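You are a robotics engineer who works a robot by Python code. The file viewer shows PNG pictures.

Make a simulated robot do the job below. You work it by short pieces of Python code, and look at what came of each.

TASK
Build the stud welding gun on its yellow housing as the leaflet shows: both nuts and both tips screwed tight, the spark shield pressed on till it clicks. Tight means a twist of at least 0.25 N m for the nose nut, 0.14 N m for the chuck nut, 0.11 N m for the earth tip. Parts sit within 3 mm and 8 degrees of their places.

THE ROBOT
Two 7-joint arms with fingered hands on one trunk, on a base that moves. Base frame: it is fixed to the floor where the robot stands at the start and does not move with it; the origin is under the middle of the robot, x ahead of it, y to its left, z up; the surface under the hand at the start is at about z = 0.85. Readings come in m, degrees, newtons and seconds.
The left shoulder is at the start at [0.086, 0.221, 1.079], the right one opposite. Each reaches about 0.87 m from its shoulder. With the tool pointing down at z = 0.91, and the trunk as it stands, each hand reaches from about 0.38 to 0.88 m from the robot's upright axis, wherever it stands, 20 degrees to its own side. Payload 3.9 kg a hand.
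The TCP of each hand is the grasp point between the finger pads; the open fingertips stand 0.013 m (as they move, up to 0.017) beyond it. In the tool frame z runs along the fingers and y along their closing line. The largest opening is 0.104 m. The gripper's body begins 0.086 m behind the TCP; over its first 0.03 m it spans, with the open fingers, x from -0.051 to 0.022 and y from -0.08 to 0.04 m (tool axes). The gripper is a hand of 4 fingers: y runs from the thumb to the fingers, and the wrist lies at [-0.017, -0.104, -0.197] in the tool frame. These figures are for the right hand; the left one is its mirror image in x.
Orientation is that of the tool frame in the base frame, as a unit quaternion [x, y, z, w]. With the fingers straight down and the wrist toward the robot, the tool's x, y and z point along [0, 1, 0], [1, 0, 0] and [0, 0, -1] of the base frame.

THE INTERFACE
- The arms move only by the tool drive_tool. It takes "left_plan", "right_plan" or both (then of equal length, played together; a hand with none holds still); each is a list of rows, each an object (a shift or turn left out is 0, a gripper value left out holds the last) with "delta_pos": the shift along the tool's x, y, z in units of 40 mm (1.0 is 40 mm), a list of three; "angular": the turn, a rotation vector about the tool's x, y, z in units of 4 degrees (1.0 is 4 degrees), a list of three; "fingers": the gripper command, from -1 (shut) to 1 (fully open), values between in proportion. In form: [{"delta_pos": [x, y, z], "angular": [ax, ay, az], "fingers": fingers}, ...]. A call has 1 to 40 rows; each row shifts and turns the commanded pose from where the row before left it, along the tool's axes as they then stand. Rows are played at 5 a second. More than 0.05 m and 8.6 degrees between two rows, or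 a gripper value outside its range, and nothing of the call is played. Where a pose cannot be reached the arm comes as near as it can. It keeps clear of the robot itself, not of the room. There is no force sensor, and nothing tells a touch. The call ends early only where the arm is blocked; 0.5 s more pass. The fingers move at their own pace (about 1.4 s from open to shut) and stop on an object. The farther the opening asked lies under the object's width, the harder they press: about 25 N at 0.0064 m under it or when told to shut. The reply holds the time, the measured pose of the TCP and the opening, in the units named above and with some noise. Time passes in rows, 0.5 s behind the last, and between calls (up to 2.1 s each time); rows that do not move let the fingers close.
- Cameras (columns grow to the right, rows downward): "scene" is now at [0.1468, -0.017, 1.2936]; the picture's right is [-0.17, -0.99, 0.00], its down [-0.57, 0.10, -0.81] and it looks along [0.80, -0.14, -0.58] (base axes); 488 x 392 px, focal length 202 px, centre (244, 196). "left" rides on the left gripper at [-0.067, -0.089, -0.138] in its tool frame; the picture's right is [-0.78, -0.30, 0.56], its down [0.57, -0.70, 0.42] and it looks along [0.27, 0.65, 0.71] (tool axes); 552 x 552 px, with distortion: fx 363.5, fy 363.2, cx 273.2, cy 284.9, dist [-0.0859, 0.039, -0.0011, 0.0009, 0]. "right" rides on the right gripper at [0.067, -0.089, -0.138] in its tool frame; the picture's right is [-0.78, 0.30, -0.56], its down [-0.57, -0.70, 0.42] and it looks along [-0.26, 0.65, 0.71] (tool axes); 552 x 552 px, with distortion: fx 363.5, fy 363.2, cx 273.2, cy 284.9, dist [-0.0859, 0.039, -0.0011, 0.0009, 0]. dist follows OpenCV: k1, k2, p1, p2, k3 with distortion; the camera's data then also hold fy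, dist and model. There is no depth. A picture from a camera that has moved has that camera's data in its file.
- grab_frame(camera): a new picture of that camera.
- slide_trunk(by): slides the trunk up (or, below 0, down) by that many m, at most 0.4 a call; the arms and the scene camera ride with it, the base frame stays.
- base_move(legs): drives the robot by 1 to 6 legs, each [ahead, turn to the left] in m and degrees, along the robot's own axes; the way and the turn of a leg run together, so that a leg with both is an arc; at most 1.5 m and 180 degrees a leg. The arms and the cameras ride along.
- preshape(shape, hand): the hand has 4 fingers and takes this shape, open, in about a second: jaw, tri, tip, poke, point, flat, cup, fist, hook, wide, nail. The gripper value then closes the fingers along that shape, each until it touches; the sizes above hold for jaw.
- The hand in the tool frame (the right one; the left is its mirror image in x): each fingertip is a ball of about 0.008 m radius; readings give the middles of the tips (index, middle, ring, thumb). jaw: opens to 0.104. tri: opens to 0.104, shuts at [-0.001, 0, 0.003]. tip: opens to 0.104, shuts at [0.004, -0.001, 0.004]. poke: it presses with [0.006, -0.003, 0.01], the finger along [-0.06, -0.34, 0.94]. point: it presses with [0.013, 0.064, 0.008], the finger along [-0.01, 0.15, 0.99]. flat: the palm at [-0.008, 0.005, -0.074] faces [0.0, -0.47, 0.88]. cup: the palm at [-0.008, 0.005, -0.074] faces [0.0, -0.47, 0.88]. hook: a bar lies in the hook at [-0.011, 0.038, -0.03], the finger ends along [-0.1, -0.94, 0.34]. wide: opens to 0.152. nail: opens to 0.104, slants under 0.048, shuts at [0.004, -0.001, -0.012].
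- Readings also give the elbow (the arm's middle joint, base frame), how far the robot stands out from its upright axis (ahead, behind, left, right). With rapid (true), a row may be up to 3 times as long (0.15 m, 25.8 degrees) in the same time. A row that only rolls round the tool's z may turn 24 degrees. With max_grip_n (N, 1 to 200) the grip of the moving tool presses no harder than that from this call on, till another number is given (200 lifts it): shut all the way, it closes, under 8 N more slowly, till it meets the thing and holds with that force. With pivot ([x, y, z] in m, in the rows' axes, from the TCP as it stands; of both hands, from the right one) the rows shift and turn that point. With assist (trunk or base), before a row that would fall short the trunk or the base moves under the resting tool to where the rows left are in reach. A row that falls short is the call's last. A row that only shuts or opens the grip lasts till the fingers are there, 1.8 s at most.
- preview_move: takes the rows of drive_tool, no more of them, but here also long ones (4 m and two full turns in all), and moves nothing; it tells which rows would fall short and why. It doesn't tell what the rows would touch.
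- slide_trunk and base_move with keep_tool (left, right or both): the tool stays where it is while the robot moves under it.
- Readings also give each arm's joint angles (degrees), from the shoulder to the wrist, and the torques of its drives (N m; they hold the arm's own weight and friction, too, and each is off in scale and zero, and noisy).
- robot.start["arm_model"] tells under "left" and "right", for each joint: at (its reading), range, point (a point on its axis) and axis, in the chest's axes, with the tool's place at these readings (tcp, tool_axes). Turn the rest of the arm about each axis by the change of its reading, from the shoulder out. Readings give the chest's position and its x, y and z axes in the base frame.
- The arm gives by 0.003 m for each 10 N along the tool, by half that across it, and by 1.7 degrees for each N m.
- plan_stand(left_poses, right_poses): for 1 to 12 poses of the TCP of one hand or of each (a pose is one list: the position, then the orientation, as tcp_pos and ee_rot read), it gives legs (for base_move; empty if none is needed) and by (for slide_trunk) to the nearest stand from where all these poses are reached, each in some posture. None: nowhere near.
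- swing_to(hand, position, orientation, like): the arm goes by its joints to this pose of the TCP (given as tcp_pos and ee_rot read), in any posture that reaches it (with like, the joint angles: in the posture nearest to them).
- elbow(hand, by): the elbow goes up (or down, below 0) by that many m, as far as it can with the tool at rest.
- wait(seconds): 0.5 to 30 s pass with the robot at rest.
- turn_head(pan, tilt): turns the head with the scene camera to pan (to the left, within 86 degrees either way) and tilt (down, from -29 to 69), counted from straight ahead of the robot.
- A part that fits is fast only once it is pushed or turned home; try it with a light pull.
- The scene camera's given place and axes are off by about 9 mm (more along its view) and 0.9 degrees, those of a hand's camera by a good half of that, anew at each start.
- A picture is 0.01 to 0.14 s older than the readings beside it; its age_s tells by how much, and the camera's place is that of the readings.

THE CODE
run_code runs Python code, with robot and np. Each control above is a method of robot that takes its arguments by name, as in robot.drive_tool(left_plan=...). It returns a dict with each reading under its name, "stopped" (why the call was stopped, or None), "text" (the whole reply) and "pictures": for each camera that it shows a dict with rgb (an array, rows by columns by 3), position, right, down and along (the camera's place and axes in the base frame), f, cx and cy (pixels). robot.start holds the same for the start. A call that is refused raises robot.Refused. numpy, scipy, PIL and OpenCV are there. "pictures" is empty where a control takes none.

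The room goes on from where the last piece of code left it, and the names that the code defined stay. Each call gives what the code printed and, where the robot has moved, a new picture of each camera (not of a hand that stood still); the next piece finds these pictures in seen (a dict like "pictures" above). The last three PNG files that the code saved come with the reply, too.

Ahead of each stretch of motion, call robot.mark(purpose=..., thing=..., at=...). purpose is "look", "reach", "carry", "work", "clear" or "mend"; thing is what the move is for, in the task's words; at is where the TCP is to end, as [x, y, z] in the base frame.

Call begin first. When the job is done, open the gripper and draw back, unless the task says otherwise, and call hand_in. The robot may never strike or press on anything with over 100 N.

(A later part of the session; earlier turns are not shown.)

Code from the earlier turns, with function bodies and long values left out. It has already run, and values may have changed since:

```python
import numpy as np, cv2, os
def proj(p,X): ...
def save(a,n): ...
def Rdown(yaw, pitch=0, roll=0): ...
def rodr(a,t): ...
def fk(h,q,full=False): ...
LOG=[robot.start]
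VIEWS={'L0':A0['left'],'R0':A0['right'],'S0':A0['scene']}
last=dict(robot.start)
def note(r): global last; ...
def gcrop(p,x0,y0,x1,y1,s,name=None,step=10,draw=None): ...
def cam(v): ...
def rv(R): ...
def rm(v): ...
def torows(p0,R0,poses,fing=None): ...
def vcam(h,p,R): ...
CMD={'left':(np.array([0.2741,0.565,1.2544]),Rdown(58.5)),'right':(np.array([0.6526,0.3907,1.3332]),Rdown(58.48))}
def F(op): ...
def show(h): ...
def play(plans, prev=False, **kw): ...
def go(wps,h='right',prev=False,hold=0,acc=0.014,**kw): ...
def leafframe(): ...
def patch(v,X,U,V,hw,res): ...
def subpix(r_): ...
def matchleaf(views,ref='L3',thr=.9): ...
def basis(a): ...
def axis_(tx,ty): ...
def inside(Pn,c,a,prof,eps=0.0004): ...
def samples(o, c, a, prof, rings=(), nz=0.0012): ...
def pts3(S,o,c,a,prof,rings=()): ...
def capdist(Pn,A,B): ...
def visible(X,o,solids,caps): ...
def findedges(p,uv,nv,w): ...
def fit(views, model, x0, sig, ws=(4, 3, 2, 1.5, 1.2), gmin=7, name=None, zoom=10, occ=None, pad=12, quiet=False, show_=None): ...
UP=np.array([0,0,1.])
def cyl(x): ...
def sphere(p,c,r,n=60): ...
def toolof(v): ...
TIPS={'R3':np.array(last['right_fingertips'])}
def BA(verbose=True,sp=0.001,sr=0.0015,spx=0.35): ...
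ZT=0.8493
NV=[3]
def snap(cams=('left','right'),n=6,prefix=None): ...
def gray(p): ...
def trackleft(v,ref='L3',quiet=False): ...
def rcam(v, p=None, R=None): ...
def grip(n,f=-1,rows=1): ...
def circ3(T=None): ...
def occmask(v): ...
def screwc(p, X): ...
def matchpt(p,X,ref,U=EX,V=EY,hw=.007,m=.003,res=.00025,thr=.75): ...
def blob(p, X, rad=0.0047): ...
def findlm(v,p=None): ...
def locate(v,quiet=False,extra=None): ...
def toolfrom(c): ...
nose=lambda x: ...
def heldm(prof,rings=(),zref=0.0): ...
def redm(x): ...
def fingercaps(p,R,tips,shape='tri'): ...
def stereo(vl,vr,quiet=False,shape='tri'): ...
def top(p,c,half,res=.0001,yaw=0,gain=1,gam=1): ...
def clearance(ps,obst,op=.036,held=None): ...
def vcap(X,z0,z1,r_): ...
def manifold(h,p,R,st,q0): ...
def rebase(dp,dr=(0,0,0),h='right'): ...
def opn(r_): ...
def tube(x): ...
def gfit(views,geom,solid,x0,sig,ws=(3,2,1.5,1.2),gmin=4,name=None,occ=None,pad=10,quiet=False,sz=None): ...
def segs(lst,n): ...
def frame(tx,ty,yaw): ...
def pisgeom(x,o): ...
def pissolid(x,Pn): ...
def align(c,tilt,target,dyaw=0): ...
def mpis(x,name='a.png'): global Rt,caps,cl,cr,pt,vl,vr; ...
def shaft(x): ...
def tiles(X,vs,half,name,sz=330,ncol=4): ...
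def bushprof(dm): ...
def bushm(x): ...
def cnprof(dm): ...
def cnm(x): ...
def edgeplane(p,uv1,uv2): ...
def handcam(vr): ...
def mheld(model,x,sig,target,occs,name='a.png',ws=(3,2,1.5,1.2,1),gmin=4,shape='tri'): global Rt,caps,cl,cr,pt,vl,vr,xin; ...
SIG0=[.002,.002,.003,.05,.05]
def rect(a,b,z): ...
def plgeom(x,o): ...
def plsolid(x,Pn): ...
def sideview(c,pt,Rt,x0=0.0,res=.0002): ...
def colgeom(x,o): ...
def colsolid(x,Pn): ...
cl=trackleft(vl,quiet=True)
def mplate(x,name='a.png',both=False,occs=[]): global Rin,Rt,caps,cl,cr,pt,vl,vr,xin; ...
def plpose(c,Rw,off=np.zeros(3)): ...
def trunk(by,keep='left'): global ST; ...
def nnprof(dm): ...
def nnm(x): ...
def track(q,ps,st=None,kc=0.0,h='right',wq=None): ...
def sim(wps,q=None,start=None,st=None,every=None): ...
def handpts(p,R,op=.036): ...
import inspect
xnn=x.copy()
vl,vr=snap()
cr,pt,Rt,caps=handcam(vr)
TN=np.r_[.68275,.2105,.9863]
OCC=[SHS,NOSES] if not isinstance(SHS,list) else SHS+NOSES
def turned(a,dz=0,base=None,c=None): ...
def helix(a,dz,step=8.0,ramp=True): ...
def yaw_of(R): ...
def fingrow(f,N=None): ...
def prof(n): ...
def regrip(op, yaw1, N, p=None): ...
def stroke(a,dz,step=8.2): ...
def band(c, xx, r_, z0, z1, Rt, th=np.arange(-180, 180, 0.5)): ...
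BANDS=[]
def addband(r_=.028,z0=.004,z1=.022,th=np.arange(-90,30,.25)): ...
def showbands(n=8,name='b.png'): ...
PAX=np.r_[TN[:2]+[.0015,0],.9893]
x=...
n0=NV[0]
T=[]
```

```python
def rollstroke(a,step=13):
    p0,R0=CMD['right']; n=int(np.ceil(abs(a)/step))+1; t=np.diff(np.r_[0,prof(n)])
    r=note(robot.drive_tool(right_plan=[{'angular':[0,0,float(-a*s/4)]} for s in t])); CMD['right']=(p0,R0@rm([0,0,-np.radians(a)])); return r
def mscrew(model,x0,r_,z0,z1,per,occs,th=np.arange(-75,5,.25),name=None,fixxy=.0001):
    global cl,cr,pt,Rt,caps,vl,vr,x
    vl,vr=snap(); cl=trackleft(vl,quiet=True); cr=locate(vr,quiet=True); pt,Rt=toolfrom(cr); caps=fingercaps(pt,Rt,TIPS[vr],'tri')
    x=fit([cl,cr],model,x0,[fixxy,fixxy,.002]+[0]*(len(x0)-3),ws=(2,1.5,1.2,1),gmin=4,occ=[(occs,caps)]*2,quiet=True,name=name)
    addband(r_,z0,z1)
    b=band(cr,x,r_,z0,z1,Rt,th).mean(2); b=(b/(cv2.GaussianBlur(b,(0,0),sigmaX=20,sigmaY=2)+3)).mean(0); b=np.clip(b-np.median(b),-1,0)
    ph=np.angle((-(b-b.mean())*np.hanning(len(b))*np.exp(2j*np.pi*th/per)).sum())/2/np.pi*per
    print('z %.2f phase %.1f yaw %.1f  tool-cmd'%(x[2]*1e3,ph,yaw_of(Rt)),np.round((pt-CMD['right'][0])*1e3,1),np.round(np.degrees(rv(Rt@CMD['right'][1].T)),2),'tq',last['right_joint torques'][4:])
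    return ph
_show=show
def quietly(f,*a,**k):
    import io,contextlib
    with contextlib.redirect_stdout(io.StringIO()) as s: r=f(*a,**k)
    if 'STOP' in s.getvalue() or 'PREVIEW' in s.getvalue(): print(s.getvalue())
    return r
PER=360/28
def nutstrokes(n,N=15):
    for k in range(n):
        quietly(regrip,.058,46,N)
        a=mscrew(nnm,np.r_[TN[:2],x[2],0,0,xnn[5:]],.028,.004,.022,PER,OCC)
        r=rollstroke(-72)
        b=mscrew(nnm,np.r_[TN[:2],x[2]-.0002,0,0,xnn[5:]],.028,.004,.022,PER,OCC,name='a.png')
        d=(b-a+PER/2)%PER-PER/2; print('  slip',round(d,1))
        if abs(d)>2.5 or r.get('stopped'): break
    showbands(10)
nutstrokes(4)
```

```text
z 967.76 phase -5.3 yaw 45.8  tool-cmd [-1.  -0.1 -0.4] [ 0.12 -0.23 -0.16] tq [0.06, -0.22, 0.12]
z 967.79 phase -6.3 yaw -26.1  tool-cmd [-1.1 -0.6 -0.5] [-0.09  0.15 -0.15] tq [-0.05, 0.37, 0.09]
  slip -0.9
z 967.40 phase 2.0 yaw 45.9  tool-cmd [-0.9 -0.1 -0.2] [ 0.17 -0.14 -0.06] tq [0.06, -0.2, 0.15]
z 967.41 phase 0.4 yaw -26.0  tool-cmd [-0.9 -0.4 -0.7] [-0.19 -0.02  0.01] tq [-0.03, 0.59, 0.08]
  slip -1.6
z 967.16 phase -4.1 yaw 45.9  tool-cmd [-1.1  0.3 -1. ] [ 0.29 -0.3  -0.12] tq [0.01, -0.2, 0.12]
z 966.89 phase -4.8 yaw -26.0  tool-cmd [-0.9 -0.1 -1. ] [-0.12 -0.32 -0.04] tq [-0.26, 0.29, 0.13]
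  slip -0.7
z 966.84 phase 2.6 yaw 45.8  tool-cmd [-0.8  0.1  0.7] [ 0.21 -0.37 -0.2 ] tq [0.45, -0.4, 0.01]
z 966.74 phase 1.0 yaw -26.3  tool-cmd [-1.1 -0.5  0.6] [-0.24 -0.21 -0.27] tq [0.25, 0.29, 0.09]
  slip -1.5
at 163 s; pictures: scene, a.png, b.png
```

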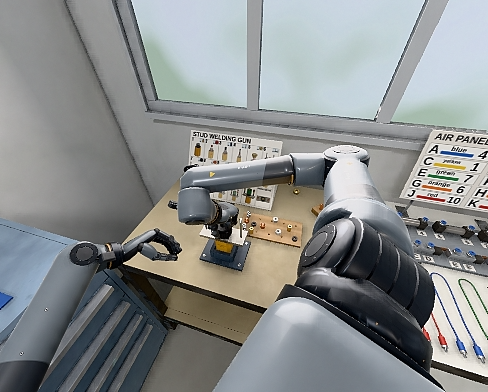

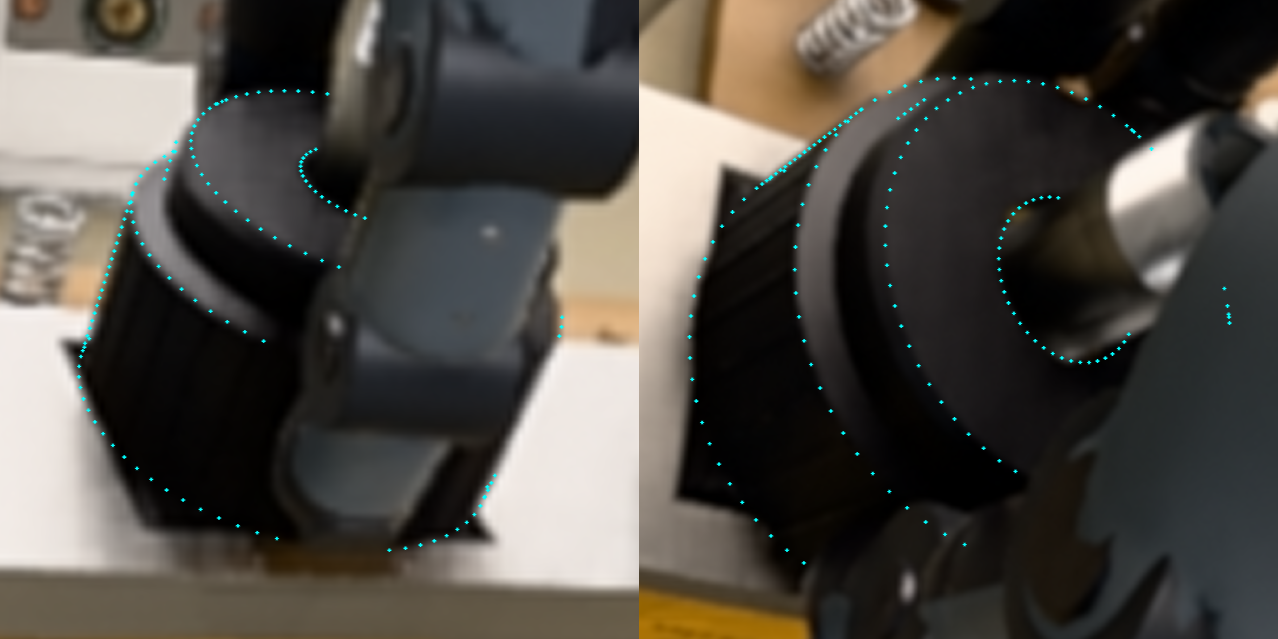

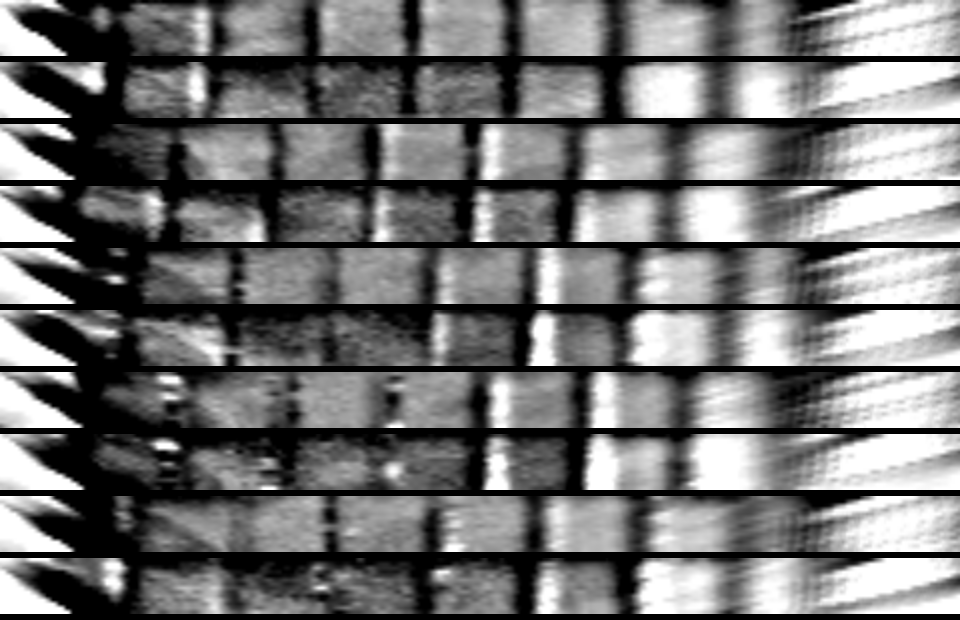

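```python
def cycle(op,a,N,back=18,fwd=13):
    n=int(np.ceil(a/back))+1; m=int(np.ceil(a/fwd))+1
    rows=[{'fingers':F(op)}]+[{'angular':[0,0,float(-a*s/4)]} for s in np.diff(np.r_[0,prof(n)])]+[{},{'fingers':-1}]+[{'angular':[0,0,float(a*s/4)]} for s in np.diff(np.r_[0,prof(m)])]
    return note(robot.drive_tool(right_plan=rows,max_grip_n=N))
PH=[1.0]
def nutcycles(n,N=15):
    for k in range(n):
        r=cycle(.058,72,N)
        b=mscrew(nnm,np.r_[TN[:2],x[2]-.0002,0,0,xnn[5:]],.028,.004,.022,PER,OCC,name='a.png')
        d=(b-PH[-1]-71+PER/2)%PER-PER/2; PH.append(b); print('  t',r['time'],'slip',round(d,1),'tips',np.round(np.array(last['right_fingertips'])[[0,1,3],0]*1e3,1))
        if abs(d)>2.5 or r.get('stopped'): break
    showbands(10)
nutcycles(6)
```

```text
z 966.51 phase -5.8 yaw -26.2  tool-cmd [-1.1 -0.1 -0.9] [-0.31 -0.12 -0.21] tq [-0.25, 0.58, 0.12]
  t 168.4 slip -0.7 tips [ 10.8 -11.   -0.8]
z 966.22 phase -0.5 yaw -25.9  tool-cmd [-1.3 -0.2 -0.9] [-0.23  0.18  0.06] tq [-0.19, 0.46, 0.1]
  t 173.1 slip -1.4 tips [ 10.8 -11.   -0.8]
z 966.02 phase -5.8 yaw -26.3  tool-cmd [-1.2 -0.4 -1. ] [-0.1   0.1  -0.28] tq [-0.26, 0.5, 0.19]
  t 178.0 slip 0.8 tips [ 10.8 -10.8  -0.8]
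z 965.59 phase -0.2 yaw -25.9  tool-cmd [-1.5 -0.7 -0.8] [-0.54  0.15  0.11] tq [-0.16, 0.12, 0.18]
  t 182.6 slip -1.1 tips [  9.9 -10.8  -0.8]
z 965.14 phase -5.8 yaw -26.0  tool-cmd [-1.3  0.1 -0.4] [-0.1  -0.03 -0.01] tq [0.41, 0.49, 0.09]
  t 187.5 slip 0.6 tips [  9.7 -11.3  -0.4]
z 965.12 phase -0.0 yaw -25.7  tool-cmd [-0.7 -0.3 -0.5] [-0.08 -0.15  0.28] tq [0.52, 0.06, 0.1]
  t 192.1 slip -1.0 tips [  9.7 -11.   -1.4]
at 192 s; pictures: scene, a.png, b.png
```

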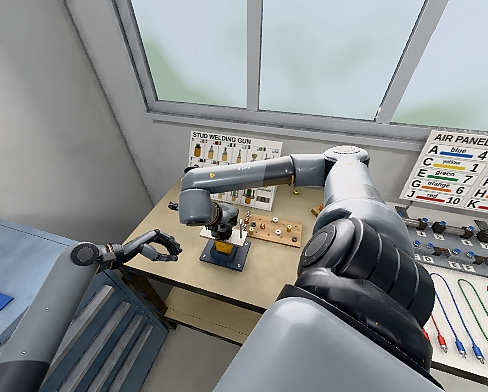

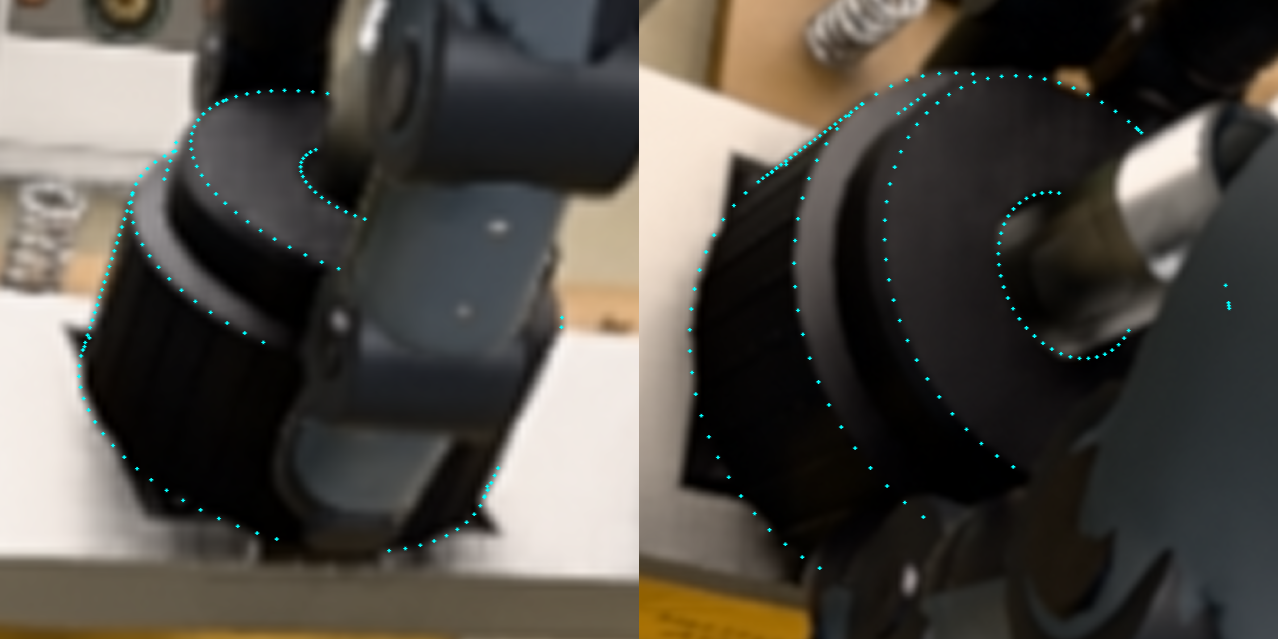

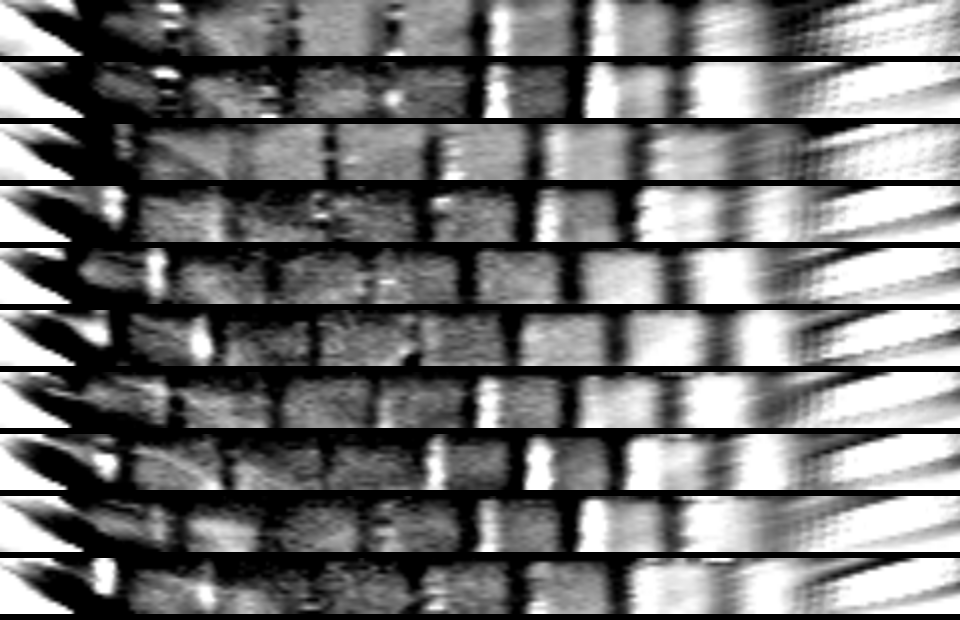

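```python
nutcycles(8)
```

```text
z 964.75 phase 0.5 yaw -25.6  tool-cmd [-0.9  1.  -1. ] [-0.36 -0.21  0.39] tq [0.7, 1.19, 0.26]
  t 197.3 slip -6.2 tips [  9.7 -10.9  -4.2]
at 197 s; pictures: scene, a.png, b.png
```

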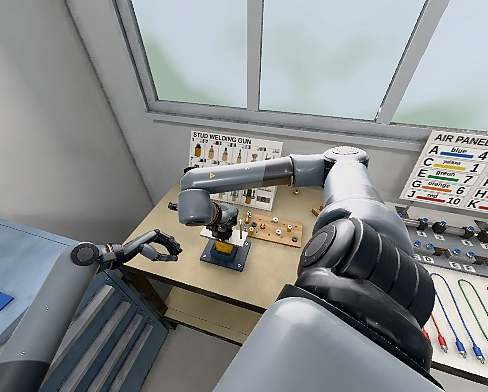

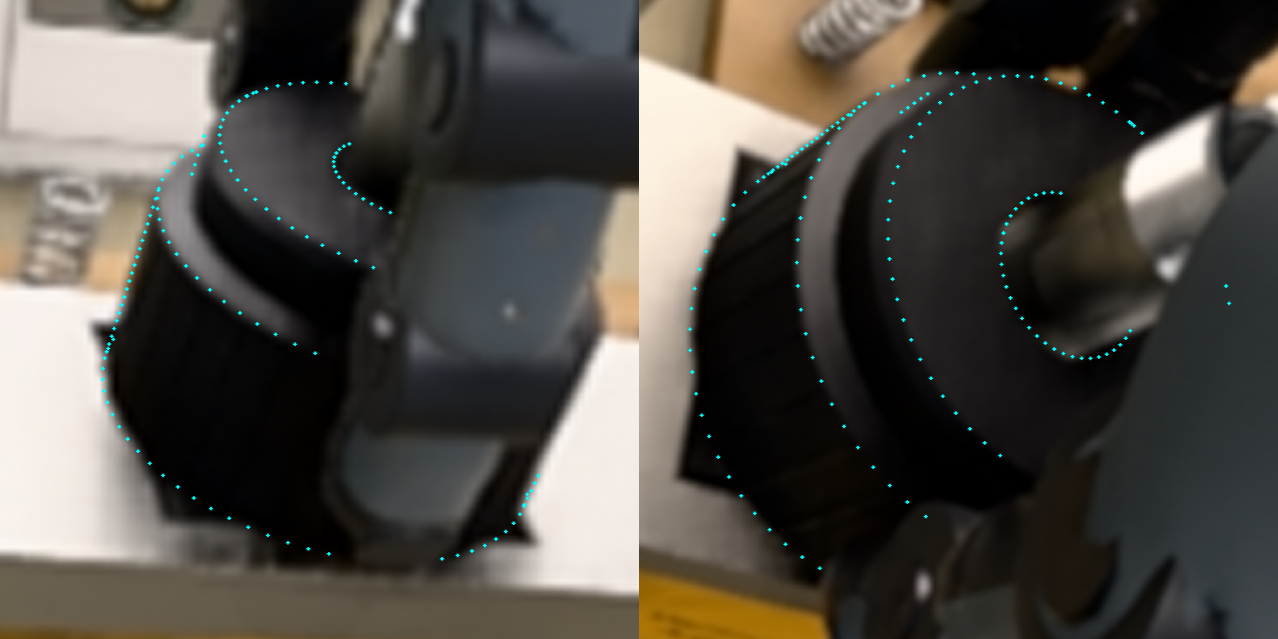

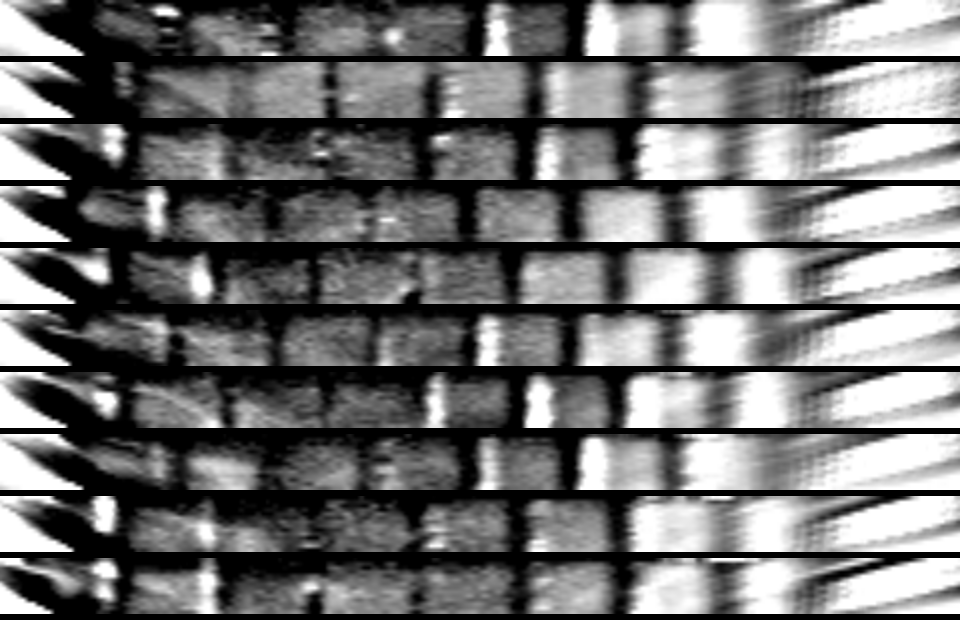

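```python
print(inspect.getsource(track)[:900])
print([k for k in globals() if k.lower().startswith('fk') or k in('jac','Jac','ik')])
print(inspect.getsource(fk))
for L in LOG[-12:]: print(L['time'],L['right_joint angles'],L['right_joint torques'],L['right_opening'],np.round(np.array(L['right_fingertips'])[[0,1,3]]*1e3,1).tolist())
```

```text
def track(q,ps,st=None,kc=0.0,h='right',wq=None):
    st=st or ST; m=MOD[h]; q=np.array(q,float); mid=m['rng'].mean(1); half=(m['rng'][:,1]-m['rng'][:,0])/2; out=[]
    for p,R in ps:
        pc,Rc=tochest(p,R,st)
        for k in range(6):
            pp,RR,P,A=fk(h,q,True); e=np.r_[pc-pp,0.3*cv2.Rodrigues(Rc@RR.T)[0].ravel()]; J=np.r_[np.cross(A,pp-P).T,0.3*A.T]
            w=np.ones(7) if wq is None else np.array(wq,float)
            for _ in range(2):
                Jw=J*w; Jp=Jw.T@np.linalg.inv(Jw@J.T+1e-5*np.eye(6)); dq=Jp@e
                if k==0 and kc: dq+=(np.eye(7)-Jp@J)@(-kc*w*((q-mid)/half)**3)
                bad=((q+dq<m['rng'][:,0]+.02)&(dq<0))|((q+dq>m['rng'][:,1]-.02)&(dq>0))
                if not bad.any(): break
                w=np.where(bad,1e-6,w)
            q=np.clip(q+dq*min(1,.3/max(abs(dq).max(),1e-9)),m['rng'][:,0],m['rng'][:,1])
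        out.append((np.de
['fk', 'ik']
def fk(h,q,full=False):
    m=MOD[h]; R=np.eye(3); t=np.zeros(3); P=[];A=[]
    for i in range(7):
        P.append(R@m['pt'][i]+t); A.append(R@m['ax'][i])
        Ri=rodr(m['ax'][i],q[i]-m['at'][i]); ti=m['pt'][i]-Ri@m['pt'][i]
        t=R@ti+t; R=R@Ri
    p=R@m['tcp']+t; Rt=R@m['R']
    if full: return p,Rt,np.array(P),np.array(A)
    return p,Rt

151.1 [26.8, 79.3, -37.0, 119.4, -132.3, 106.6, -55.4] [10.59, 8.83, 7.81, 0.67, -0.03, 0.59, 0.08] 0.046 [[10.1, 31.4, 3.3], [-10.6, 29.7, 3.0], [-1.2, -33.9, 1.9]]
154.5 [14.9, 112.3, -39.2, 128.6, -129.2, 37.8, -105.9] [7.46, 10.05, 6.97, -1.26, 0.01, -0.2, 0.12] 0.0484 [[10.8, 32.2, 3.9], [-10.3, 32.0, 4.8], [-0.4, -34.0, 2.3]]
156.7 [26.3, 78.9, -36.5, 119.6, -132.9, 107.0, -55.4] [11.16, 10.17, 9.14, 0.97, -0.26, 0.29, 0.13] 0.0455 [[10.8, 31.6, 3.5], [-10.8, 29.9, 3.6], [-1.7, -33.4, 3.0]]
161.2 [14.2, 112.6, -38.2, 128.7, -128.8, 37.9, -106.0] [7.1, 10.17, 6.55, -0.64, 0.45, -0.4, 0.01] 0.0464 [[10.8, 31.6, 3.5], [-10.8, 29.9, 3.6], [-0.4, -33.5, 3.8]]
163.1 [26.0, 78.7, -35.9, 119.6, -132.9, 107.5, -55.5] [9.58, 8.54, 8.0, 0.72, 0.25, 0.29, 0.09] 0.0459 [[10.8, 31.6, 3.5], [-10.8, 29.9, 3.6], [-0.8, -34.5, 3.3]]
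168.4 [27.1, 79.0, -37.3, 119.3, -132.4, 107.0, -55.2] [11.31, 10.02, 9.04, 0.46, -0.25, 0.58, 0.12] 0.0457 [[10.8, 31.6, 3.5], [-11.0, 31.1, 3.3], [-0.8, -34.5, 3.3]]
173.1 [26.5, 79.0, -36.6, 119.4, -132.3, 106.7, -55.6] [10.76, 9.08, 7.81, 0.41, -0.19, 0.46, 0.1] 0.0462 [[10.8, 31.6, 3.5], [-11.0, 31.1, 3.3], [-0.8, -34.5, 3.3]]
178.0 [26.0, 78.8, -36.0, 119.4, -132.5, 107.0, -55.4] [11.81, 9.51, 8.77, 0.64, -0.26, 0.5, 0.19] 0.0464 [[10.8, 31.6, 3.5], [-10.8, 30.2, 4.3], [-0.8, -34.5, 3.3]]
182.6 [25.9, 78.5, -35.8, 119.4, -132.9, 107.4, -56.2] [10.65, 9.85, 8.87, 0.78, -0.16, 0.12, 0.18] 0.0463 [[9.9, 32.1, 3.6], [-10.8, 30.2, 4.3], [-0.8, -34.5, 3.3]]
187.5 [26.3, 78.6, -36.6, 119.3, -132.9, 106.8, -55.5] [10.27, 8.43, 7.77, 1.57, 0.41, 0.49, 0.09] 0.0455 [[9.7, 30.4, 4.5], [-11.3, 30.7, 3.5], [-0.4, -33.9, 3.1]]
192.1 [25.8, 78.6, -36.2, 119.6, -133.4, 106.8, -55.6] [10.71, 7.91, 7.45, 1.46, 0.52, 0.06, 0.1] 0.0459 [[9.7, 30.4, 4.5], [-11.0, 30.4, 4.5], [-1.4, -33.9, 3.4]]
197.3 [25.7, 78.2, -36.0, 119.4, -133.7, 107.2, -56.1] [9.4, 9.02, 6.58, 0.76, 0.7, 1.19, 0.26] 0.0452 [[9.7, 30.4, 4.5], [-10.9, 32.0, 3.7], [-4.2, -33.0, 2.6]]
at 197 s; pictures: none, as the robot has not moved
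```

```python
def wrench(q,dtq,ctr_z=0):
    p,Rt_,P,A=fk('right',np.radians(q),True)
    J=np.r_[np.cross(A,p-P).T,A.T]  # chest axes
    Jt=np.r_[Rt_.T@J[:3],Rt_.T@J[3:]]
    sd=np.array([.7,.7,.7,.4,.25,.18,.05]); pr=np.array([3,3,5,.1,.1,5])
    M=np.r_[Jt.T/sd[:,None],np.diag(1/pr)]; w=np.linalg.lstsq(M,np.r_[dtq/sd,np.zeros(6)],rcond=None)[0]
    print('axis.z',np.round(Jt[5],2),'wrench',np.round(w,2),'sd',np.round(np.sqrt(np.diag(np.linalg.inv(M.T@M))),2)); return w
TQ0=np.mean([L['right_joint torques'] for L in LOG[-8:-1]],0); print(TQ0)
w=wrench(last['right_joint angles'],np.array(last['right_joint torques'])-TQ0)
```

```text
[10.72714286  9.04857143  8.24428571  0.86285714  0.04571429  0.35714286
  0.12428571]
axis.z [-0.29  0.42  0.16 -0.97  0.08  0.5   0.8 ] wrench [-3.52 -0.21  0.86 -0.   -0.02  0.36] sd [0.81 0.8  1.33 0.1  0.1  0.09]
at 197 s; pictures: none, as the robot has not moved
```

```python
r=note(robot.drive_tool(right_plan=[{'fingers':-1},{'angular':[0,0,1.1]},{'angular':[0,0,1.1]}],max_grip_n=22))
p0,R0=CMD['right']; CMD['right']=(p0,R0@rm([0,0,np.radians(8.8)])); show('right')
b=mscrew(nnm,np.r_[TN[:2],x[2],0,0,xnn[5:]],.028,.004,.022,PER,OCC,name='a.png')
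ps=[turned(0)]
w=wrench(last['right_joint angles'],np.array(last['right_joint torques'])-TQ0)
showbands(4)
```

```text
right t 198.4 tcp [0.6822 0.2132 0.9849] off mm [-2.   2.7 -0.8] rot [-0.1  -0.05  1.11] open 0.0433 q [32.7, 78.4, -42.9, 116.3, -128.5, 109.2, -47.8] trunk 1.2951
   tips [[9.7, 30.4, 4.5], [-10.9, 32.0, 3.7], [-29.9, -5.0, -63.8], [-3.4, -33.2, 2.8]] tq [10.29, 9.21, 7.34, 0.48, 0.79, 1.51, 0.49]
z 964.63 phase -0.6 yaw -33.7  tool-cmd [-1.1  0.9 -1.3] [-0.32 -0.05  1.05] tq [0.79, 1.51, 0.49]
axis.z [-0.29  0.52  0.13 -0.97  0.12  0.45  0.8 ] wrench [-3.76  0.22 -1.6  -0.01 -0.04  0.64] sd [0.8  0.81 1.31 0.1  0.1  0.09]
at 198 s; pictures: scene, right, a.png, b.png
```

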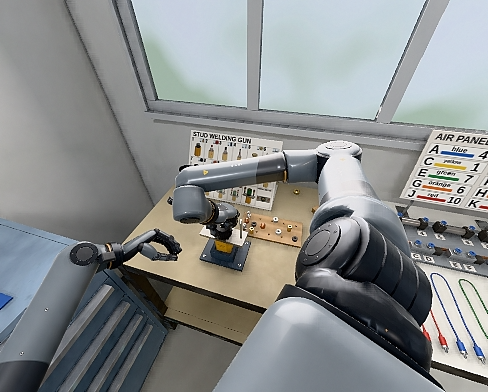

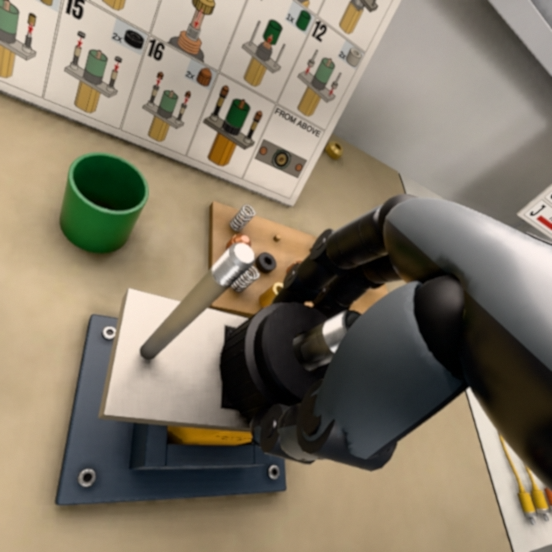

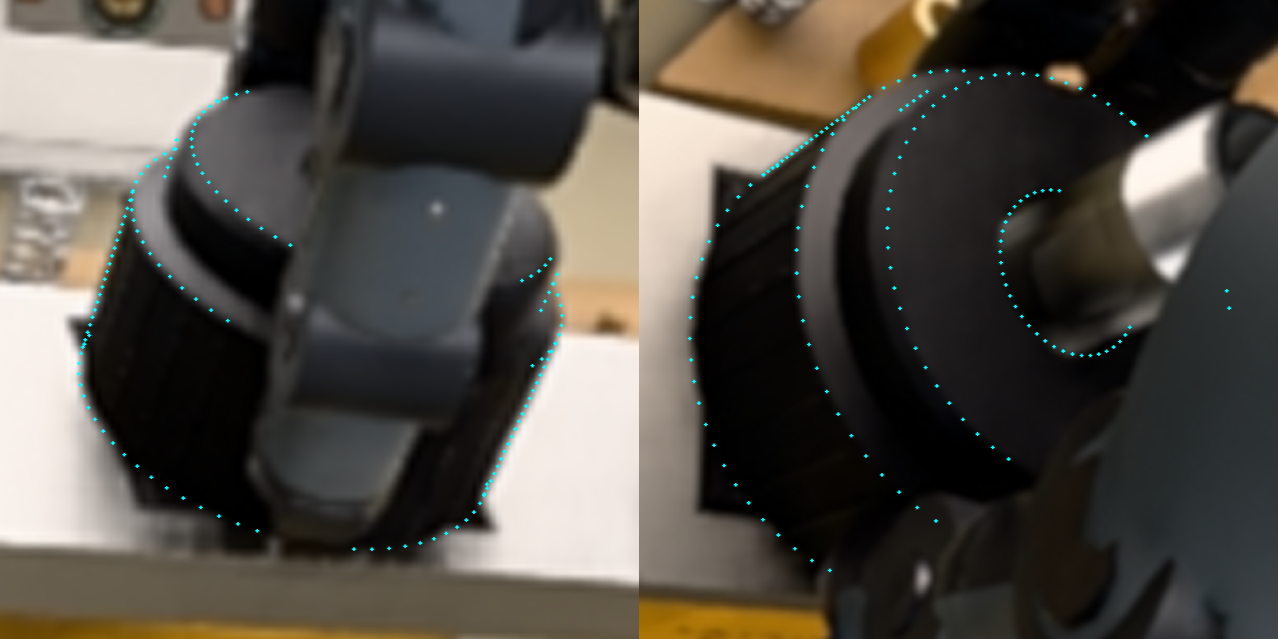

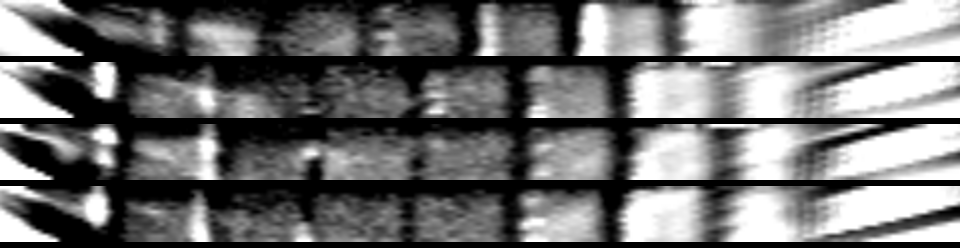

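```python
ZN=x[2]; print(ZN, ZN+xnn[8])
XO=np.array([.7094,-.146,.858])
vs=[]
for v in VIEWS:
    try: c=cam(v)
    except Exception as e: continue
    d=(XO-c['position'])@c['along']
    if d<=0.05: continue
    u=proj(c,XO); h,w=c['rgb'].shape[:2]
    if 15<u[0]<w-15 and 15<u[1]<h-15:
        px=c['rgb'][int(u[1])-3:int(u[1])+4,int(u[0])-3:int(u[0])+4].reshape(-1,3).mean(0)
        if px[0]>1.5*px[1] and px[0]>70: vs.append((round(d,3),v))
vs.sort(); print(vs)
tiles(XO,[v for d,v in vs[:7]]+['L43'],.03,'a.png')
c=VIEWS[vr]; save(gcrop(VIEWS['R57'],0,0,420,260,3.5),'b.png')
save(gcrop(VIEWS['L43'],75,80,375,225,5),'c.png')
```

```text
0.9646300025922723 1.0002692110480227
[(np.float64(0.235), 'R13'), (np.float64(0.265), 'R12'), (np.float64(0.407), 'R40'), (np.float64(0.407), 'R41'), (np.float64(0.415), 'R39'), (np.float64(0.416), 'R3'), (np.float64(0.44), 'R37'), (np.float64(0.44), 'R38'), (np.float64(0.447), 'R0'), (np.float64(0.461), 'R49'), (np.float64(0.523), 'L10'), (np.float64(0.523), 'L37'), (np.float64(0.523), 'L38'), (np.float64(0.523), 'L39'), (np.float64(0.523), 'L4'), (np.float64(0.523), 'L40'), (np.float64(0.523), 'L41'), (np.float64(0.523), 'L42'), (np.float64(0.523), 'L43'), (np.float64(0.523), 'L44'), (np.float64(0.523), 'L45'), (np.float64(0.523), 'L46'), (np.float64(0.523), 'L47'), (np.float64(0.523), 'L49'), (np.float64(0.523), 'L5'), (np.float64(0.523), 'L50'), (np.float64(0.523), 'L51'), (np.float64(0.523), 'L54'), (np.float64(0.523), 'L56'), (np.float64(0.523), 'L57'), (np.float64(0.523), 'L58'), (np.float64(0.523), 'L59'), (np.float64(0.523), 'L6'), (np.float64(0.523), 'L60'), (np.float64(0.523), 'L62'), (np.float64(0.523), 'L63'), (np.float64(0.523), 'L64'), (np.float64(0.523), 'L66'), (np.float64(0.523), 'L68'), (np.float64(0.523), 'L69'), (np.float64(0.523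), 'L70'), (np.float64(0.523), 'L71'), (np.float64(0.523), 'L9'), (np.float64(0.524), 'L11'), (np.float64(0.524), 'L12'), (np.float64(0.524), 'L13'), (np.float64(0.524), 'L14'), (np.float64(0.524), 'L15'), (np.float64(0.524), 'L16'), (np.float64(0.524), 'L17'), (np.float64(0.524), 'L18'), (np.float64(0.524), 'L19'), (np.float64(0.524), 'L20'), (np.float64(0.524), 'L21'), (np.float64(0.524), 'L22'), (np.float64(0.524), 'L23'), (np.float64(0.524), 'L24'), (np.float64(0.524), 'L25'), (np.float64(0.524), 'L26'), (np.float64(0.524), 'L27'), (np.float64(0.524), 'L28'), (np.float64(0.524), 'L29'), (np.float64(0.524), 'L30'), (np.float64(0.524), 'L31'), (np.float64(0.524), 'L32'), (np.float64(0.524), 'L33'), (np.float64(0.524), 'L34'), (np.float64(0.524), 'L35'), (np.float64(0.524), 'L36'), (np.float64(0.524), 'L48'), (np.float64(0.524), 'L52'), (np.float64(0.524), 'L53'), (np.float64(0.524), 'L55'), (np.float64(0.524), 'L61'), (np.float64(0.524), 'L65'), (np.float64(0.524), 'L67'), (np.float64(0.524), 'L7'), (np.float64(0.524), 'L72'), (np.float64(0.524), 'L73'), (np.float64(0.524), 'L8'), (np.float64(0.525), 'L3'), (np.float64(0.589), 'R1')]
at 198 s; pictures: a.png, b.png, c.png
```

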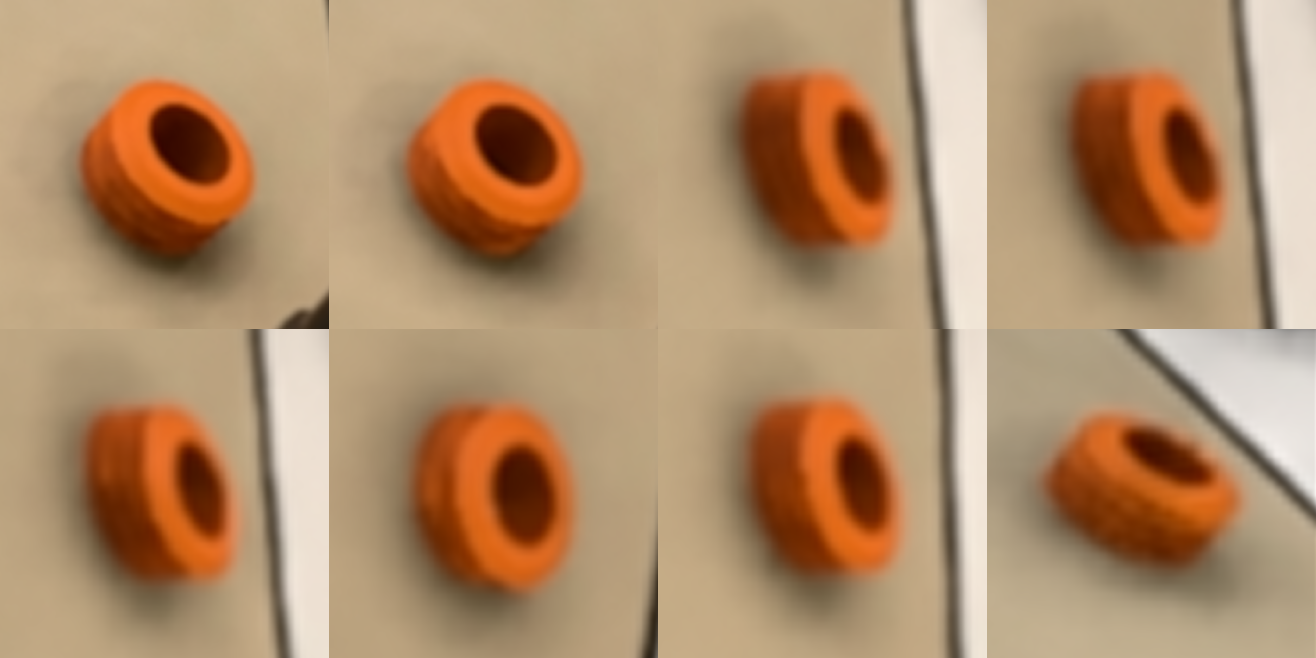

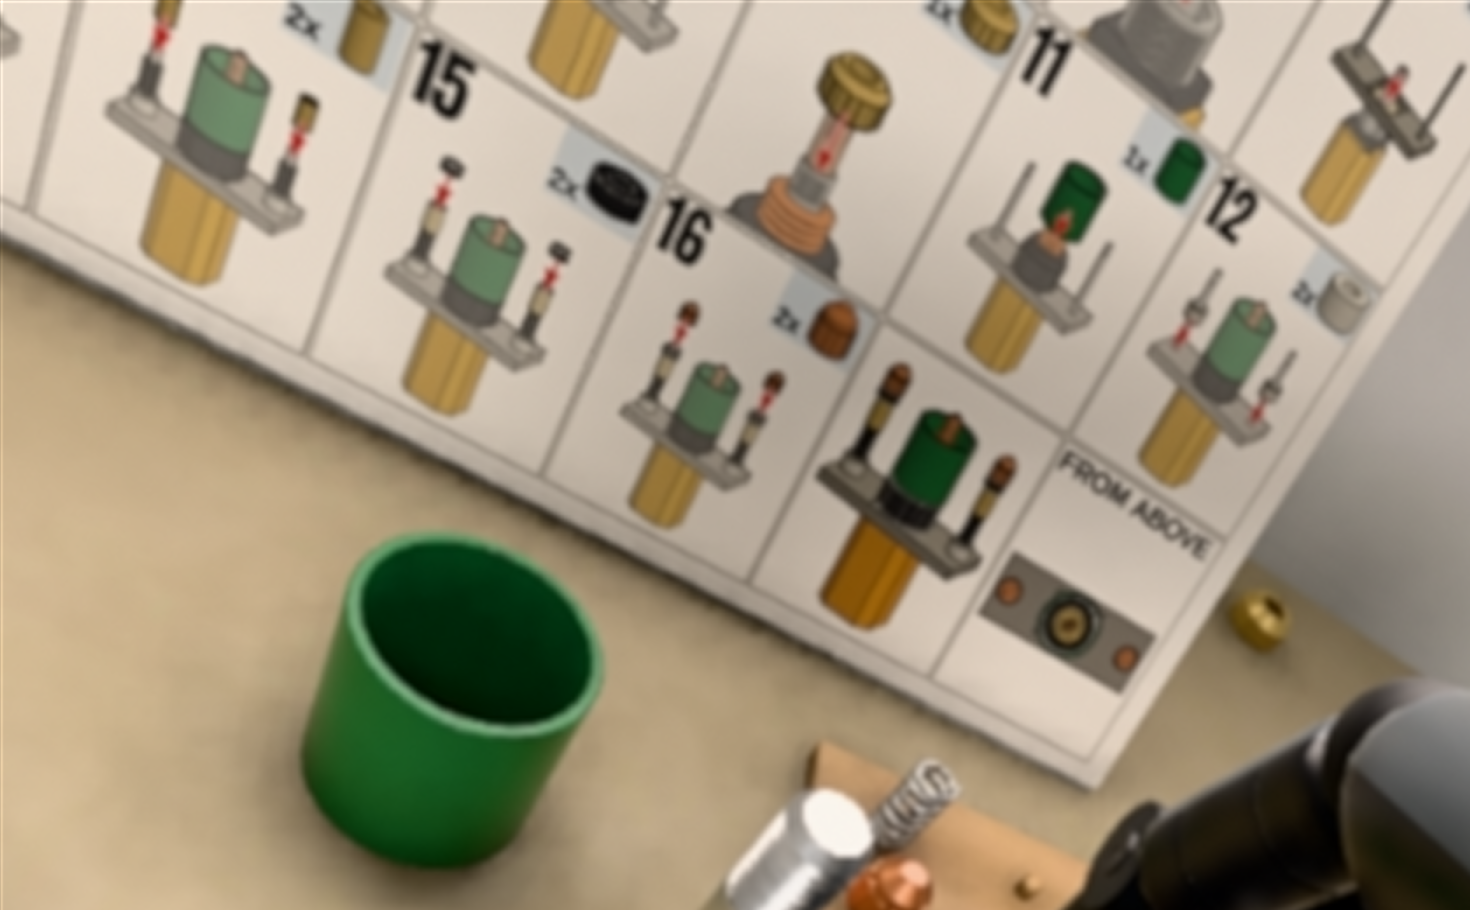

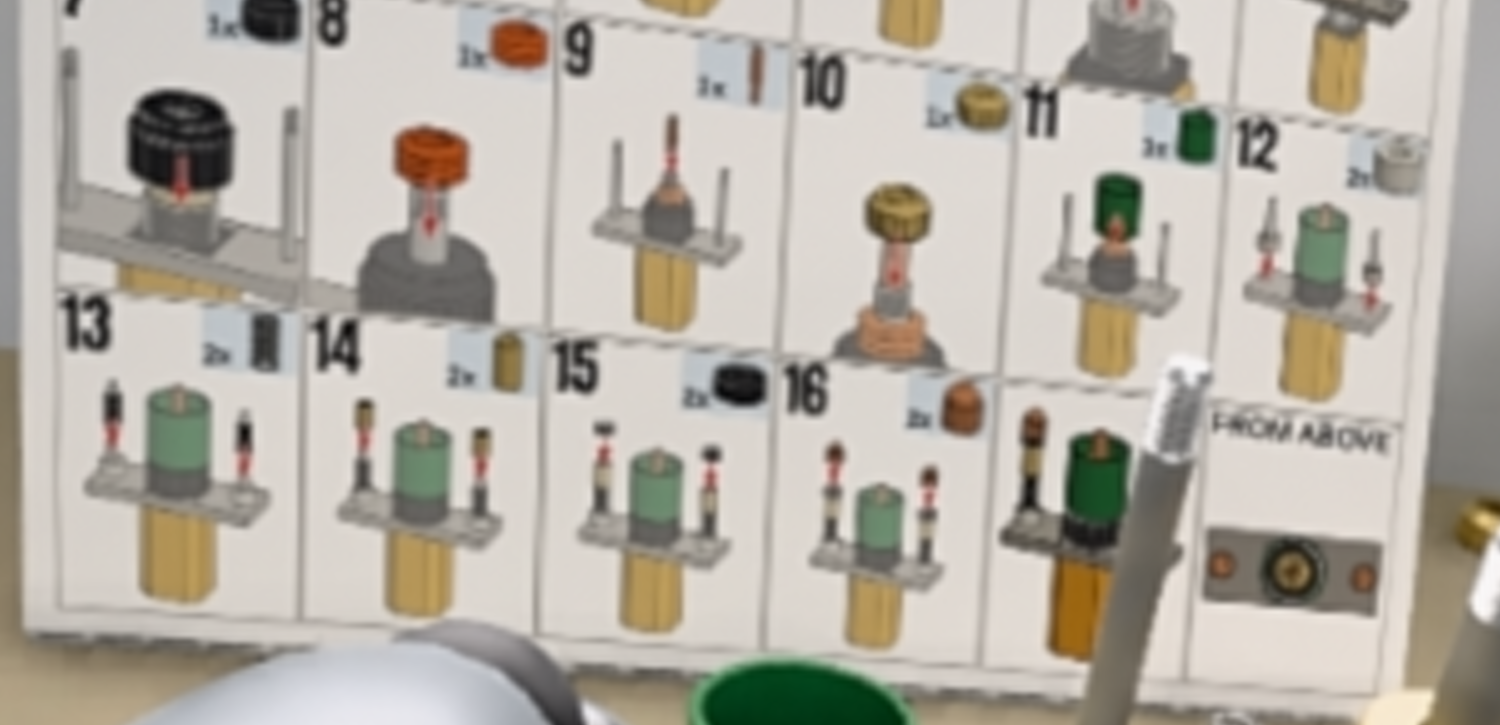

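```python
def orm(x): # r, h, chamfer, hole r
    return x[:3],axis_(x[3],x[4]),[(x[5]-.0008,0),(x[5],.001),(x[5],x[6]-x[7]),(x[5]-x[7]*1.3,x[6])],[(x[8],x[6])]
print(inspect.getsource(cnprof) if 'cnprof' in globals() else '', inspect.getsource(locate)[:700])
cs=[cam('R13'),cam('R12'),trackleft('L43',quiet=True),cam('R3'),cam('R40')]
xo=fit(cs,orm,[.7094,-.146,ZT,0,0,.015,.016,.002,.0085],[.003,.003,.001,0,0,.002,.003,.001,.001],name='a.png',gmin=4)
xo=fit(cs[:2],orm,xo,[.003,.003,.0005,0,0,.002,.003,.001,.001],name='b.png',gmin=4)
```

```text
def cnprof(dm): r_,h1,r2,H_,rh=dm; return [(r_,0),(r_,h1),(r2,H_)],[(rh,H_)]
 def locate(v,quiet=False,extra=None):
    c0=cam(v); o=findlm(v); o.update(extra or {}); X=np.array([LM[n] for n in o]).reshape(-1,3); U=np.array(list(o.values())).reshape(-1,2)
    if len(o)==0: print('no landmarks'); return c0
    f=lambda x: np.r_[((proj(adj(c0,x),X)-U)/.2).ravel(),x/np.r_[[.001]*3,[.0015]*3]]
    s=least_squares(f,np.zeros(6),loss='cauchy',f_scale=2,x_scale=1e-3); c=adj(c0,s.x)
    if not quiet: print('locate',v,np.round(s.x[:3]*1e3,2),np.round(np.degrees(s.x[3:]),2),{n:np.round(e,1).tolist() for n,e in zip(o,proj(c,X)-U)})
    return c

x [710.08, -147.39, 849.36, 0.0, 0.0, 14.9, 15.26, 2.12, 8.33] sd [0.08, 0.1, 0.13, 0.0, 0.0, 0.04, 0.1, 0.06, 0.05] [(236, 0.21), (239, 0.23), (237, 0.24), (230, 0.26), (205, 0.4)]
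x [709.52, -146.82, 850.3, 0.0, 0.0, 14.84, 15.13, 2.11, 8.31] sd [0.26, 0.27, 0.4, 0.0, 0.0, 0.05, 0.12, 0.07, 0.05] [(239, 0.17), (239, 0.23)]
at 198 s; pictures: a.png, b.png
```

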